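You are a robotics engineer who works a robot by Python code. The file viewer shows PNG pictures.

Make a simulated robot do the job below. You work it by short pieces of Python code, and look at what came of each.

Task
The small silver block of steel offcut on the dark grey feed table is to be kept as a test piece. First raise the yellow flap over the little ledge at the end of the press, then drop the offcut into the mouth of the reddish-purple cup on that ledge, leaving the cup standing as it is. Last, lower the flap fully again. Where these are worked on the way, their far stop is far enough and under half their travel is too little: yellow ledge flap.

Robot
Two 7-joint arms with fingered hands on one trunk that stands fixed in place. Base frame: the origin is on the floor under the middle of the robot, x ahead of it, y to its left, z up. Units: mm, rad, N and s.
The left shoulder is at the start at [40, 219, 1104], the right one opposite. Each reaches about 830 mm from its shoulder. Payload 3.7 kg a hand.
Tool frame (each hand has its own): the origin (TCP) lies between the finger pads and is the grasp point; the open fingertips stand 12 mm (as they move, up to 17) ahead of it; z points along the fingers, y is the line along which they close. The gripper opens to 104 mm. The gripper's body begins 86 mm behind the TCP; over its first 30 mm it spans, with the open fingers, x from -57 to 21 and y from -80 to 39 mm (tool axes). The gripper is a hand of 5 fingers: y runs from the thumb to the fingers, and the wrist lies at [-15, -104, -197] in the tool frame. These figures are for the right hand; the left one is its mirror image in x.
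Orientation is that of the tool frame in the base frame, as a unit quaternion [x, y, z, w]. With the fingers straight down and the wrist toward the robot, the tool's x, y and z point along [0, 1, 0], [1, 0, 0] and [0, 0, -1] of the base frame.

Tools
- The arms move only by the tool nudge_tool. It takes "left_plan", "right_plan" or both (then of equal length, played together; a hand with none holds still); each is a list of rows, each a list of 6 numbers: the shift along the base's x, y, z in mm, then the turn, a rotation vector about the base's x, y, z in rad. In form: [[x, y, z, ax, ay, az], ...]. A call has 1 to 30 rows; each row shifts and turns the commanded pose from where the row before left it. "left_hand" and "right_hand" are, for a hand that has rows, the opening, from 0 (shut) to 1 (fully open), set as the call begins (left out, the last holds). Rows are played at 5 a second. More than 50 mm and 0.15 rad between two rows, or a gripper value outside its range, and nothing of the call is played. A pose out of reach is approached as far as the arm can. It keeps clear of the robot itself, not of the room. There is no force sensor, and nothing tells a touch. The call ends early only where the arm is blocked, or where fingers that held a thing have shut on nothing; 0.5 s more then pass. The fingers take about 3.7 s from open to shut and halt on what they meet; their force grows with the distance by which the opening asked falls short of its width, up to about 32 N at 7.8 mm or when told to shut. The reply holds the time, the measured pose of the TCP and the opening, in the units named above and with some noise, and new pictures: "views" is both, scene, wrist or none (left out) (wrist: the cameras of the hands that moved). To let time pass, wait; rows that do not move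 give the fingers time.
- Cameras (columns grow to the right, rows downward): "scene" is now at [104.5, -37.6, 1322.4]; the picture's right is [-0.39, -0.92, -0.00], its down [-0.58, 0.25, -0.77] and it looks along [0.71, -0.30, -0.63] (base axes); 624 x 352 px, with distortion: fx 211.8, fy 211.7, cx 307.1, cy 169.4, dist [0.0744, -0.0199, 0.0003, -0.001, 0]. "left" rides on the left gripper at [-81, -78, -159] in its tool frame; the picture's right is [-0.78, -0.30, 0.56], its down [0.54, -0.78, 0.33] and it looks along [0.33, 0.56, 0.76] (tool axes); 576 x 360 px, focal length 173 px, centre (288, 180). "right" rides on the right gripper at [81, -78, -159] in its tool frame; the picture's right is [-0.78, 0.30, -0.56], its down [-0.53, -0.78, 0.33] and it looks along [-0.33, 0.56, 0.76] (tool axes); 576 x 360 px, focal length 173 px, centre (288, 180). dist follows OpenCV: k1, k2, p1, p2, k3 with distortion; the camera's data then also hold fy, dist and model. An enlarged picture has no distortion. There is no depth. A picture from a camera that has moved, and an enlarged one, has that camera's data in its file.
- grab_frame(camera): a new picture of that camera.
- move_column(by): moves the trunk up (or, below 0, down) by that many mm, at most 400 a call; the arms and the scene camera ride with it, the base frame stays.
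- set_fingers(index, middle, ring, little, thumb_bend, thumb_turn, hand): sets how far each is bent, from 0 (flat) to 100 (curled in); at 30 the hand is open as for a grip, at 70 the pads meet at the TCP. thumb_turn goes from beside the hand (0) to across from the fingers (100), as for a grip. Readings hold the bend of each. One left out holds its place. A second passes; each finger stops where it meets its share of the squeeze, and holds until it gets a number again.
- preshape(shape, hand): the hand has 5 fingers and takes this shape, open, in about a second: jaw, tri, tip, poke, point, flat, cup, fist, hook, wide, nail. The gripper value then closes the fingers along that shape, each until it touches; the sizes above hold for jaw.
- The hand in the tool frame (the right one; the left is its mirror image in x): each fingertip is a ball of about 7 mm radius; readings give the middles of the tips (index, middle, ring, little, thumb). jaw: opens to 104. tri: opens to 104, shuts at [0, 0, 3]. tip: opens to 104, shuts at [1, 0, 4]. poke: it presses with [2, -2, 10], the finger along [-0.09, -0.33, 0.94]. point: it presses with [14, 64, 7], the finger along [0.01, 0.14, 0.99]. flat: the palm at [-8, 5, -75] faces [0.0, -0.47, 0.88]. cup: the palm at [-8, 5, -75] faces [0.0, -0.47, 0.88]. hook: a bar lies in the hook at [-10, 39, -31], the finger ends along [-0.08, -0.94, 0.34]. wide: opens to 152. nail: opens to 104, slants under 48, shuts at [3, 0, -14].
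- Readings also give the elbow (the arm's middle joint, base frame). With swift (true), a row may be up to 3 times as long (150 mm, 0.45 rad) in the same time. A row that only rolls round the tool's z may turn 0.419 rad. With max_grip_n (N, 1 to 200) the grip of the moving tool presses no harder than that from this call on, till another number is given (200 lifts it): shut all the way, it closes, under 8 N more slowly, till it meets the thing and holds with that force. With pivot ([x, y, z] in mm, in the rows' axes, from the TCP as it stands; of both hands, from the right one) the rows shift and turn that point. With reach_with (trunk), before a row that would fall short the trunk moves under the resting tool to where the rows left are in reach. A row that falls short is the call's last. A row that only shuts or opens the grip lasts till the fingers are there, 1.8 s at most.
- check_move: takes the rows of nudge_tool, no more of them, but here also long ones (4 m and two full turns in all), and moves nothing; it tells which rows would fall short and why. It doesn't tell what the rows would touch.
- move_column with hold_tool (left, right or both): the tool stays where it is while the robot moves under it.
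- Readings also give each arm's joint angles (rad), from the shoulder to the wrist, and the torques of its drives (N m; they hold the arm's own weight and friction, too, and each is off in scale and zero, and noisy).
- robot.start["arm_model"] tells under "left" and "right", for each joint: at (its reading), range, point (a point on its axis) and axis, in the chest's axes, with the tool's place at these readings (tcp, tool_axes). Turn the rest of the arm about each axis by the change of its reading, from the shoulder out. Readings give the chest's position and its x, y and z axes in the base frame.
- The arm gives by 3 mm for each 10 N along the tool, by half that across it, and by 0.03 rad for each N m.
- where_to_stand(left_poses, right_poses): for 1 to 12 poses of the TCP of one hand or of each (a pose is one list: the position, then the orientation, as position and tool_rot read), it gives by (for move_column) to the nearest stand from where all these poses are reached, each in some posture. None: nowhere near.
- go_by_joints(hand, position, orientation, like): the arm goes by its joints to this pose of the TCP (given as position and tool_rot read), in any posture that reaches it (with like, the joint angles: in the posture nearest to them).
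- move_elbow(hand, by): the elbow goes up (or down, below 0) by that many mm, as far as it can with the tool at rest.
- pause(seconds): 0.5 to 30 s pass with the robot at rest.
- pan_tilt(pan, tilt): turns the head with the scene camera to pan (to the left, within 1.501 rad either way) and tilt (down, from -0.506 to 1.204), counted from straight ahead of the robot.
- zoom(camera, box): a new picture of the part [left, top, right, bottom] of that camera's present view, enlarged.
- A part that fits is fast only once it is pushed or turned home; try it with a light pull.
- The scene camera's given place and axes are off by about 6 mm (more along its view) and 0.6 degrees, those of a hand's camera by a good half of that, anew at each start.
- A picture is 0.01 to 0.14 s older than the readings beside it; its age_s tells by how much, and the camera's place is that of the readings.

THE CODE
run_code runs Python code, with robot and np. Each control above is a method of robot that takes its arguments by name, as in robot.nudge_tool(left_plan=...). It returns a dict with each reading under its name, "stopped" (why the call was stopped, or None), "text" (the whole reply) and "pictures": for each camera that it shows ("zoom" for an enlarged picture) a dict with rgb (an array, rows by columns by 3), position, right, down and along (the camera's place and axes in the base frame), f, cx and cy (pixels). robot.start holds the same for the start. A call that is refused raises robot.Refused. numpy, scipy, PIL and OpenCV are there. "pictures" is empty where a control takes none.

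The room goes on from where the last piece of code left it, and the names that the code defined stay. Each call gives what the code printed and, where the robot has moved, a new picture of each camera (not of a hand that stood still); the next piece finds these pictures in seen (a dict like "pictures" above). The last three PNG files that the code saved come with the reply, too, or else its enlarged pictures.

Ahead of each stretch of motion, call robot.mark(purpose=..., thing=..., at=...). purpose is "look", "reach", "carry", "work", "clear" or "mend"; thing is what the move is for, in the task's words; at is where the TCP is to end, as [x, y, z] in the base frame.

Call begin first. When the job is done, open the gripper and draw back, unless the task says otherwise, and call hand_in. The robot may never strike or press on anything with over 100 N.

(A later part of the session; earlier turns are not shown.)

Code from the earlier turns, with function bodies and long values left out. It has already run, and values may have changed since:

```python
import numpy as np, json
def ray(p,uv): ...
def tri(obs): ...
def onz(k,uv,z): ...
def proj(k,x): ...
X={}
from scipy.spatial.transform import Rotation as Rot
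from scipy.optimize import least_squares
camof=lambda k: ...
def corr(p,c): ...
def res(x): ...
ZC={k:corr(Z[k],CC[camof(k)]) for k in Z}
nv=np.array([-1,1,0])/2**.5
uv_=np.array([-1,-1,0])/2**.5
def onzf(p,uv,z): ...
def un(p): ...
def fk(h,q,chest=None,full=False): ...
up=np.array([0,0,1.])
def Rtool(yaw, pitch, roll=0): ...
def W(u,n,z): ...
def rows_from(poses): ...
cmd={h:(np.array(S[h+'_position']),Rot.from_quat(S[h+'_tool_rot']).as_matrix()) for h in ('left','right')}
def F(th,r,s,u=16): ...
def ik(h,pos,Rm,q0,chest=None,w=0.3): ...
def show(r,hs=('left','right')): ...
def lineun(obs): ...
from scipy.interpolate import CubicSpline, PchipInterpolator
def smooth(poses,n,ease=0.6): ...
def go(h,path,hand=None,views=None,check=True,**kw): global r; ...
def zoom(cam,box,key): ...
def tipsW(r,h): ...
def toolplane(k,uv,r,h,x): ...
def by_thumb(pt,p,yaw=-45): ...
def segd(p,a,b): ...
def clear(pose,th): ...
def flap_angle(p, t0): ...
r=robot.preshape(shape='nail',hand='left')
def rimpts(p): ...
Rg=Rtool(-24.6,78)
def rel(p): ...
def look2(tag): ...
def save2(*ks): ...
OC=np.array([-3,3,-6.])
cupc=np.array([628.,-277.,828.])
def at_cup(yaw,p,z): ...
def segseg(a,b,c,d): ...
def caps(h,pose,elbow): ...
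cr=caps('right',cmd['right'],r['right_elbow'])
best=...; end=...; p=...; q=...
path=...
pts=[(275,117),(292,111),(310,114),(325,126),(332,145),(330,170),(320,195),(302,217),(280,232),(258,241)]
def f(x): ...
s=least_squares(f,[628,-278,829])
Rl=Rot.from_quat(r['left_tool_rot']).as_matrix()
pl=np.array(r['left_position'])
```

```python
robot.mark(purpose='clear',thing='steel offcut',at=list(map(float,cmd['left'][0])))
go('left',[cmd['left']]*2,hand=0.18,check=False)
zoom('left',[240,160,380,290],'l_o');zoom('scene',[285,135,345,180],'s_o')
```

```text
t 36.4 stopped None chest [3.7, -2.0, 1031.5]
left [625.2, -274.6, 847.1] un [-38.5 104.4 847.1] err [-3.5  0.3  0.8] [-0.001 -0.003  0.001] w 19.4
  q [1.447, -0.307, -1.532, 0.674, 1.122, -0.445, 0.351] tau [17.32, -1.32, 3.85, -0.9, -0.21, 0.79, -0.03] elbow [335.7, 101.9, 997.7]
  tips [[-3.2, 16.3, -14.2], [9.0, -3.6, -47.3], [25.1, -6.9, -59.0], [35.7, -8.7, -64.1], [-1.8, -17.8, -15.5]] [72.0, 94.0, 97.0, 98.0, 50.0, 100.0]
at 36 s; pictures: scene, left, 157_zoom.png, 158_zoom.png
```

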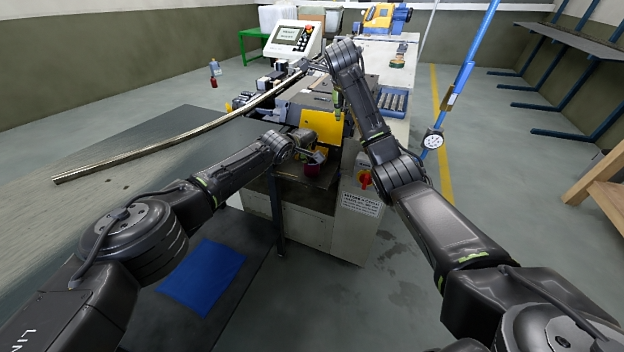

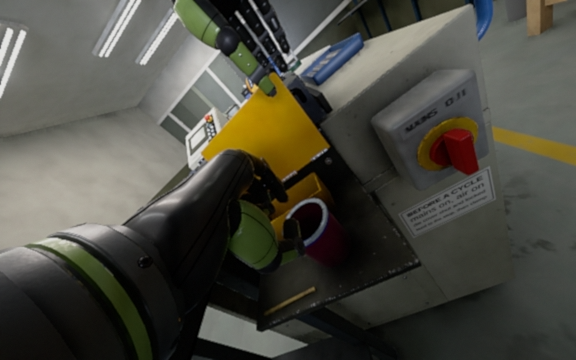

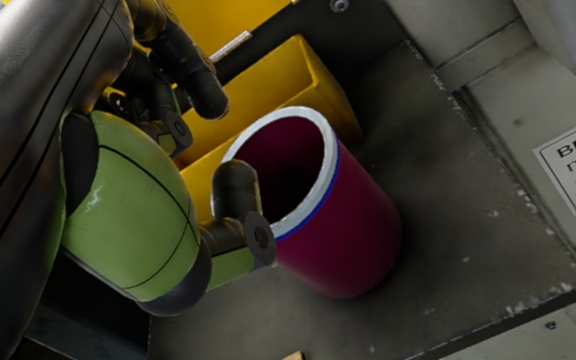

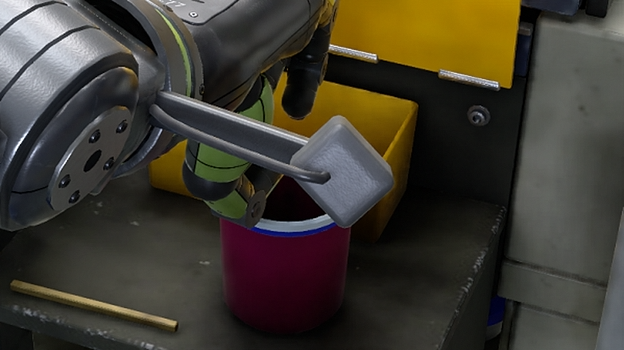

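```python
rest=(np.array([560,70,1010.]),Rtool(-15,78))
path=smooth([cmd['left'],at_cup(-48,64,877),(W(-70,125,912),Rtool(-46,64)),(W(-150,210,965),Rtool(-35,69)),rest],18)
q=np.array(r['left_joint angles']);ds=[]
for ps in path:
    q,e,m=ik('left',ps[0],ps[1],q,r['chest position']);el=fk('left',q,r['chest position'],True)[2][3];cl=caps('left',ps,el)
    ds.append(min((round(segseg(a[0],a[1],b[0],b[1])-a[2]-b[2]),i,j) for i,a in cl.items() for j,b in cr.items()))
print(min(ds))
if min(ds)[0]>28:
    robot.mark(purpose='clear',thing='steel offcut',at=list(map(float,rest[0])))
    go('left',path,hand=1.0)
    zoom('right',[100,255,212,355],'r_cup2');save2('r_cup2')
```

```text
(38, 'cam', 'fore')
t 41.1 stopped None chest [3.3, -0.7, 1034.6]
left [558.4, 72.1, 1010.9] un [-236.4  396.8 1010.9] err [-1.6  2.1  0.9] [ 0.001  0.002 -0.006] w 101.9
  q [1.861, 0.6, -1.463, 1.754, 1.173, -1.267, 0.962] tau [14.48, -0.69, 5.89, -3.19, -0.88, 0.46, -0.05] elbow [299.4, 382.0, 1114.8]
  tips [[0.1, 56.2, 2.8], [8.9, -4.3, -46.8], [25.1, -6.4, -54.5], [37.0, -9.2, -62.0], [0.1, -58.9, 2.2]] [31.0, 93.0, 95.0, 97.0, 30.0, 97.0]
at 41 s; pictures: scene, left, r_cup2.png
```

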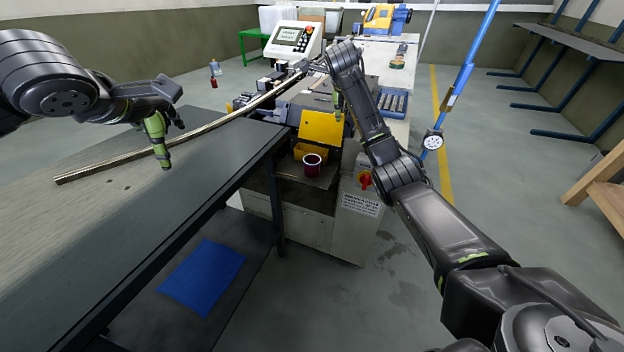

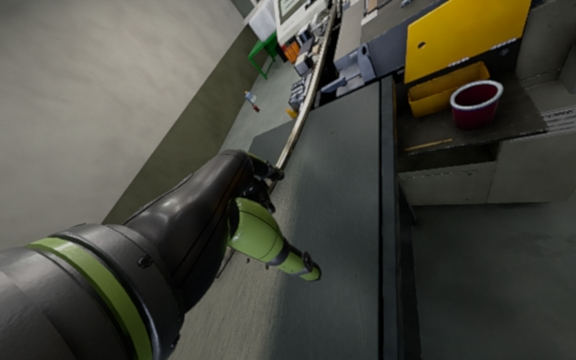

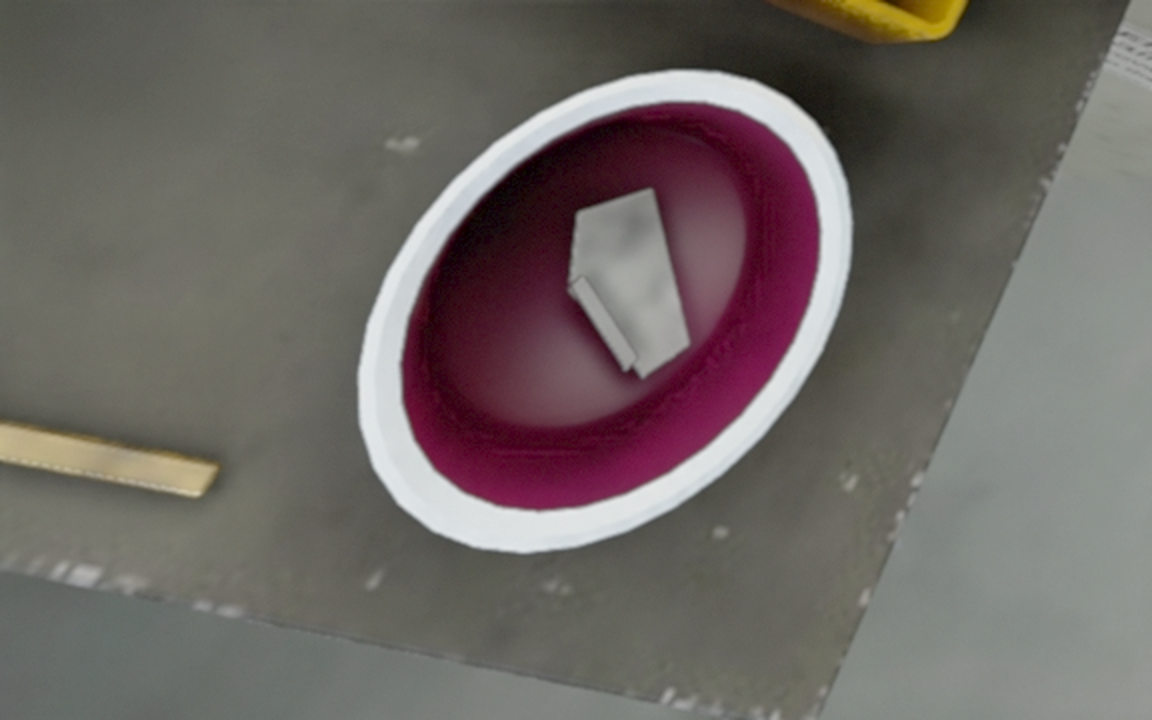

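```python
from scipy.optimize import brentq
IX=np.array([0.6,20.2,3.7])
relp=PchipInterpolator([-5,0,35,65,85],[14,14,12,3,-0.6]);rad=PchipInterpolator([-5,0,35,65,85],[111,111,111.5,115,116])
def low_pose(t):
    Rm=Rtool(-45,t+float(relp(t)));mk=lambda s_:(F(t,float(rad(t)),s_,17)-Rm@IX,Rm)
    return mk(brentq(lambda s_:clear(mk(s_),t)[1]+1e-3,17.5,36,xtol=0.05))
ths=[83,79,74,68,62,56,50,44,38,32,26,20,15,10,6.5,4]
path=[cmd['right']]+[low_pose(t) for t in ths]
print([tuple(map(float,clear(p,t))) for p,t in zip(path[1:],ths)])
tx=robot.check_move(right_plan=rows_from(path+[low_pose(-1),(low_pose(0)[0]+nv*50+up*10,Rtool(-45,20))]))['text'].split('\n')[0];print(tx)
if 'every' in tx:
    robot.mark(purpose='work',thing='yellow ledge flap',at=list(map(float,low_pose(0)[0])))
    go('right',path)
    zoom('right',[200,150,360,260],'r_p');zoom('left',[380,40,540,140],'l_p');zoom('scene',[275,120,365,180],'s_p')
    for k in ('l_p','s_p','r_p'):
        print(k,[(t,proj(ZC[k],F(t,120,1,-113.4)).round(),proj(ZC[k],F(t,122,18.7,-5.2)).round()) for t in (0,4,8)])
```

```text
[(6.8, 0.0, 8.3), (7.0, 0.0, 9.7), (7.0, 0.0, 14.5), (7.3, -0.0, 22.8), (7.3, -0.0, 32.3), (7.8, -0.0, 42.2), (8.1, -0.0, 52.2), (8.6, -0.0, 62.5), (8.9, -0.0, 72.5), (8.8, -0.0, 82.4), (9.0, -0.0, 92.2), (9.0, 0.0, 101.5), (9.1, -0.0, 109.2), (9.1, -0.0, 116.6), (9.2, -0.0, 121.7), (9.0, -0.0, 125.2)]
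every row is in reach
t 44.6 stopped None chest [1.6, 0.2, 1034.8]
right [575.1, -303.6, 846.6] un [ 17.4 119.3 846.6] err [-0.1  0.4 -1.4] [ 0.001  0.    -0.004] w 27.5
  q [0.579, 0.541, -0.942, 1.689, -1.133, -1.616, 1.494] tau [12.55, 2.55, 4.39, 3.54, -1.09, -0.02, 0.1] elbow [204.5, -369.5, 805.5]
  tips [[5.9, 20.2, 3.7], [-10.6, 20.6, 3.5], [-27.6, 20.8, -0.9], [-41.7, 22.7, -12.5], [-0.5, -21.5, 2.6]] [61.0, 60.0, 60.0, 59.0, 59.0, 100.0]
l_p [(0, array([156., 266.]), array([474., 145.])), (4, array([154., 254.]), array([477., 125.])), (8, array([152., 242.]), array([480., 104.]))]
s_p [(0, array([135., 203.]), array([310., 224.])), (4, array([135., 191.]), array([312., 210.])), (8, array([135., 178.]), array([314., 195.]))]
r_p [(0, array([-101.,    3.]), array([276., 156.])), (4, array([-79., -22.]), array([286., 134.])), (8, array([-58., -46.]), array([295., 113.]))]
at 45 s; pictures: scene, right, 167_zoom.png, 168_zoom.png, 169_zoom.png
```

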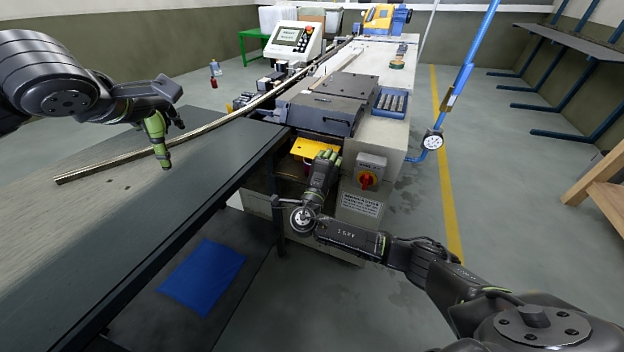

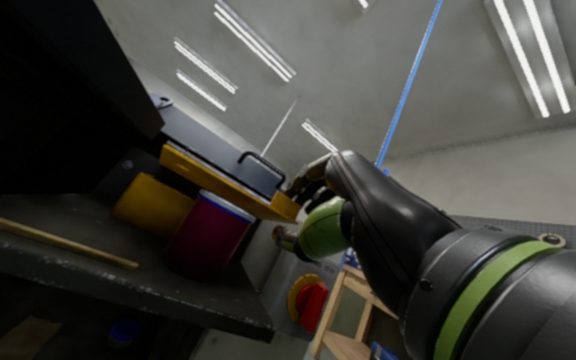

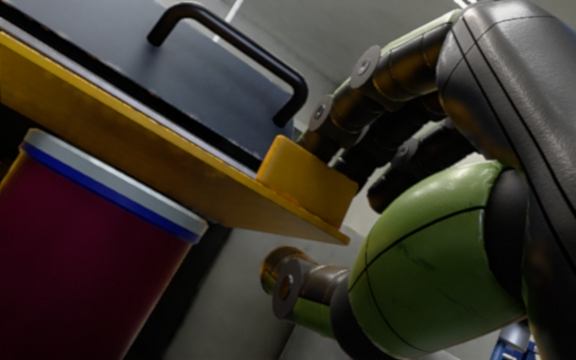

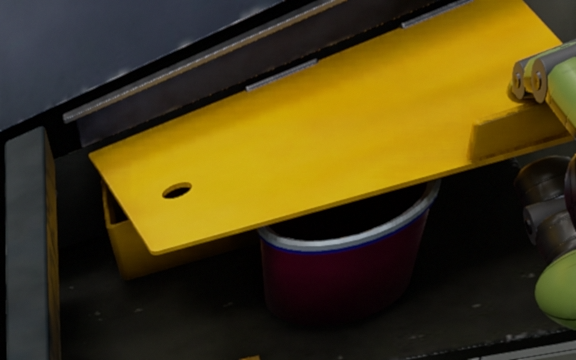

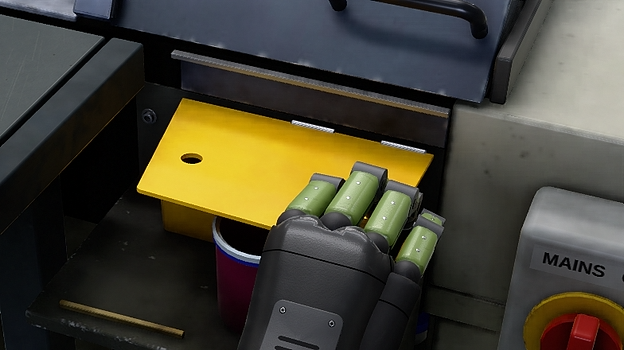

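```python
go('right',[cmd['right']]+[low_pose(t) for t in (1.8,0,-1.3)])
zoom('right',[200,150,360,260],'r_q');zoom('left',[380,40,540,140],'l_q');zoom('scene',[275,120,365,180],'s_q')
for k in ('l_q','s_q','r_q'):
    print(k,[(t,proj(ZC[k],F(t,120,1,-113.4)).round(),proj(ZC[k],F(t,122,18.7,-5.2)).round()) for t in (-1,0,1)])
```

```text
t 45.6 stopped None chest [1.5, 0.3, 1034.8]
right [574.4, -303.8, 836.2] un [ 18.1 119.7 836.2] err [-0.4 -0.2 -0.8] [ 0.003  0.001 -0.004] w 25.6
  q [0.571, 0.532, -0.981, 1.604, -1.237, -1.623, 1.585] tau [11.36, 2.5, 4.19, 3.07, -1.0, 0.01, 0.14] elbow [202.9, -365.9, 803.7]
  tips [[6.4, 20.4, 4.8], [-10.6, 20.6, 3.5], [-27.6, 20.8, -0.9], [-41.7, 22.7, -12.5], [-0.5, -21.5, 2.6]] [59.0, 60.0, 60.0, 59.0, 59.0, 100.0]
l_q [(-1, array([156., 269.]), array([473., 149.])), (0, array([156., 266.]), array([474., 145.])), (1, array([155., 263.]), array([475., 140.]))]
s_q [(-1, array([135., 206.]), array([310., 227.])), (0, array([135., 203.]), array([310., 224.])), (1, array([135., 200.]), array([310., 220.]))]
r_q [(-1, array([-90., -22.]), array([280., 134.])), (0, array([-85., -28.]), array([282., 129.])), (1, array([-79., -34.]), array([284., 123.]))]
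at 46 s; pictures: scene, right, 173_zoom.png, 174_zoom.png, 175_zoom.png
```

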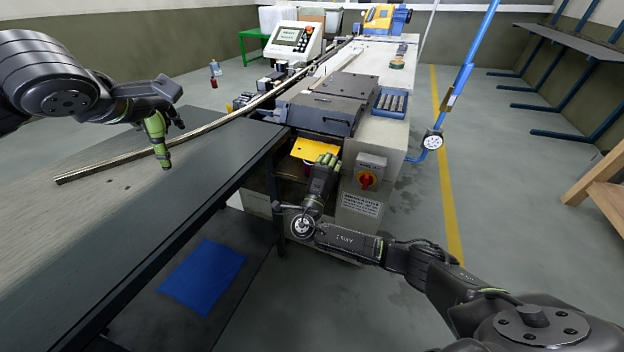

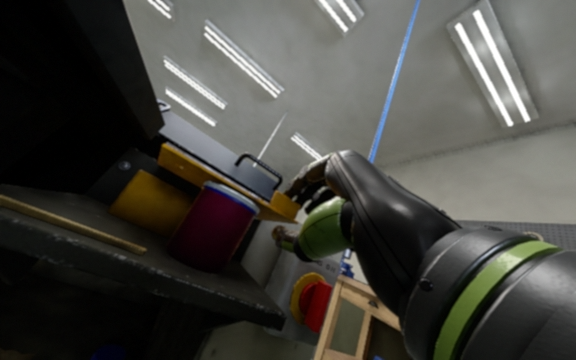

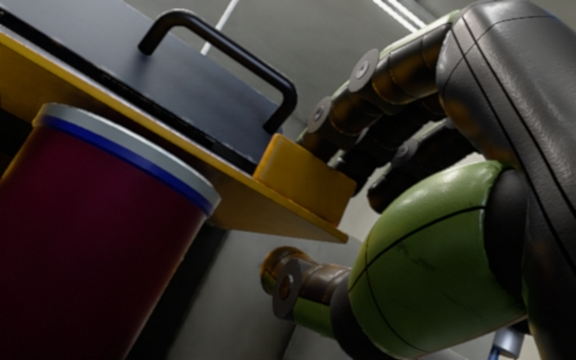

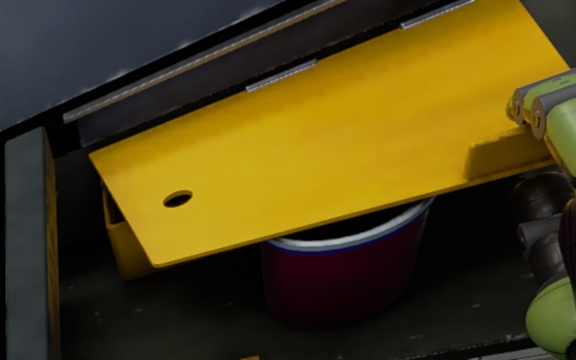

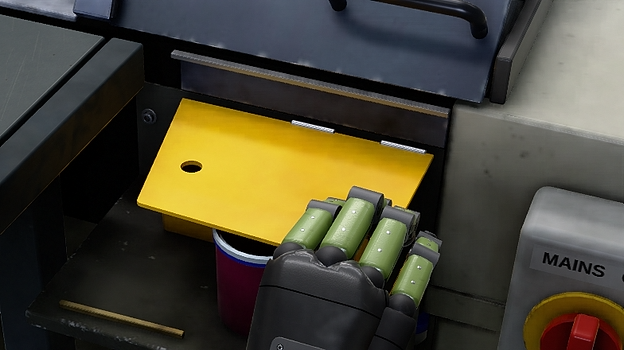

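```python
p0,R0=cmd['right']
path=[cmd['right']]+[(p0+nv*a+up*b+uv_*c,Rtool(-45+y,12.7+p)) for a,b,c,p,y in ((0,3,0,0,0),(1,6,0,0,0),(4,7,0,0,0),(10,7.5,0,0,0),(19,7.5,0,0,0),(31,8,0,1,0),(45,11,2,3,1),(60,17,5,6,2),(75,25,9,10,4),(89,34,14,14,6),(101,43,19,18,8),(110,51,23,21,9),(116,56,26,23,10),(118,58,27,24,10))]
robot.mark(purpose='clear',thing='yellow ledge flap',at=list(map(float,path[-1][0])))
go('right',path,hand=1.0)
zoom('left',[380,40,540,140],'l_r');zoom('scene',[275,120,365,180],'s_r');zoom('scene',[190,50,440,230],'s_all')
for n,a,b in (('hole',(178,199),(191,166)),('flap FL',(155,265),(137,203))): print(n,X[n].round(1),proj(ZC['l_r'],X[n]).round(),proj(ZC['s_r'],X[n]).round())
```

```text
t 48.9 stopped None chest [0.1, 0.7, 1033.3]
right [470.6, -237.8, 894.3] un [ 44.8 239.7 894.3] err [-1.7  1.4 -0.7] [-0.001 -0.002 -0.003] w 97.5
  q [0.412, 0.449, -0.763, 2.325, -0.934, -1.733, 0.949] tau [8.73, 2.41, 2.66, 3.05, -0.92, 0.79, 0.09] elbow [172.5, -345.0, 773.0]
  tips [[5.7, 54.3, 3.6], [-10.9, 58.5, 4.0], [-27.7, 59.0, 0.3], [-43.1, 57.0, -18.9], [-0.6, -58.7, 2.3]] [33.0, 30.0, 30.0, 31.0, 34.0, 97.0]
hole [ 688.8 -254.2  838.9] [180. 197.] [191. 165.]
flap FL [ 667.1 -210.6  837. ] [156. 266.] [135. 202.]
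at 50 s; pictures: scene, right, 179_zoom.png, 180_zoom.png, 181_zoom.png
```

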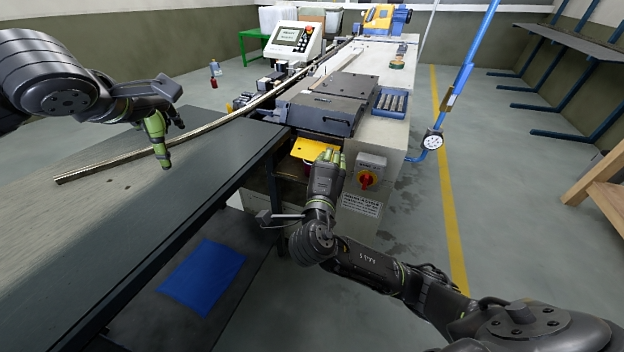

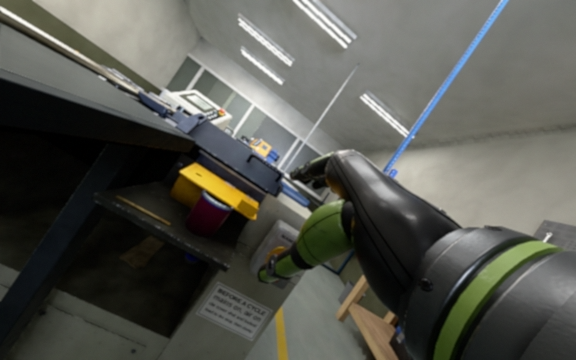

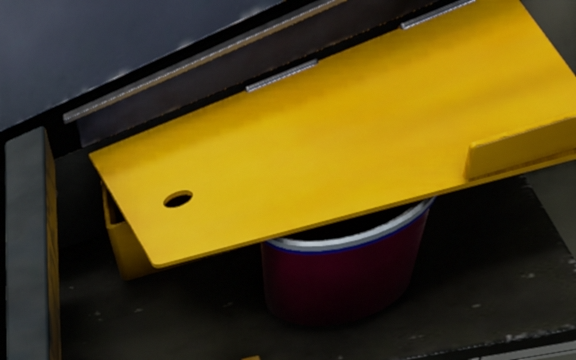

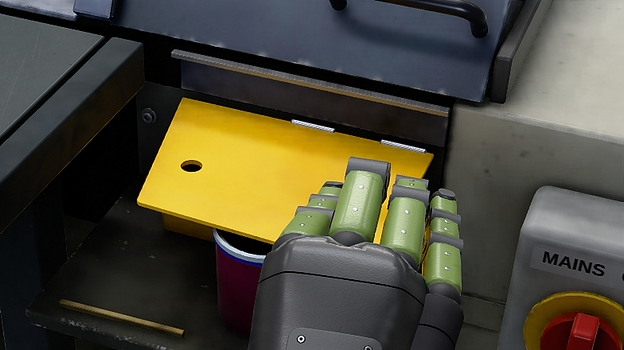

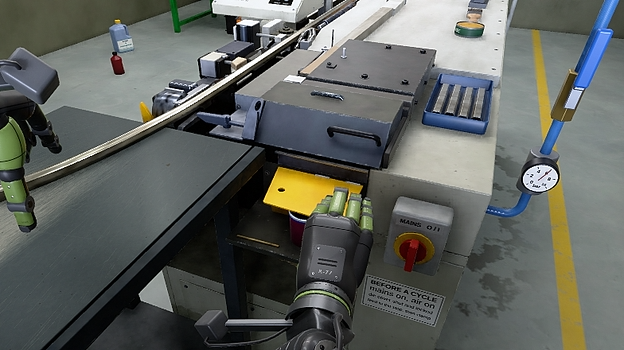

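Request:
hand_in()

```text
Handed in.
```

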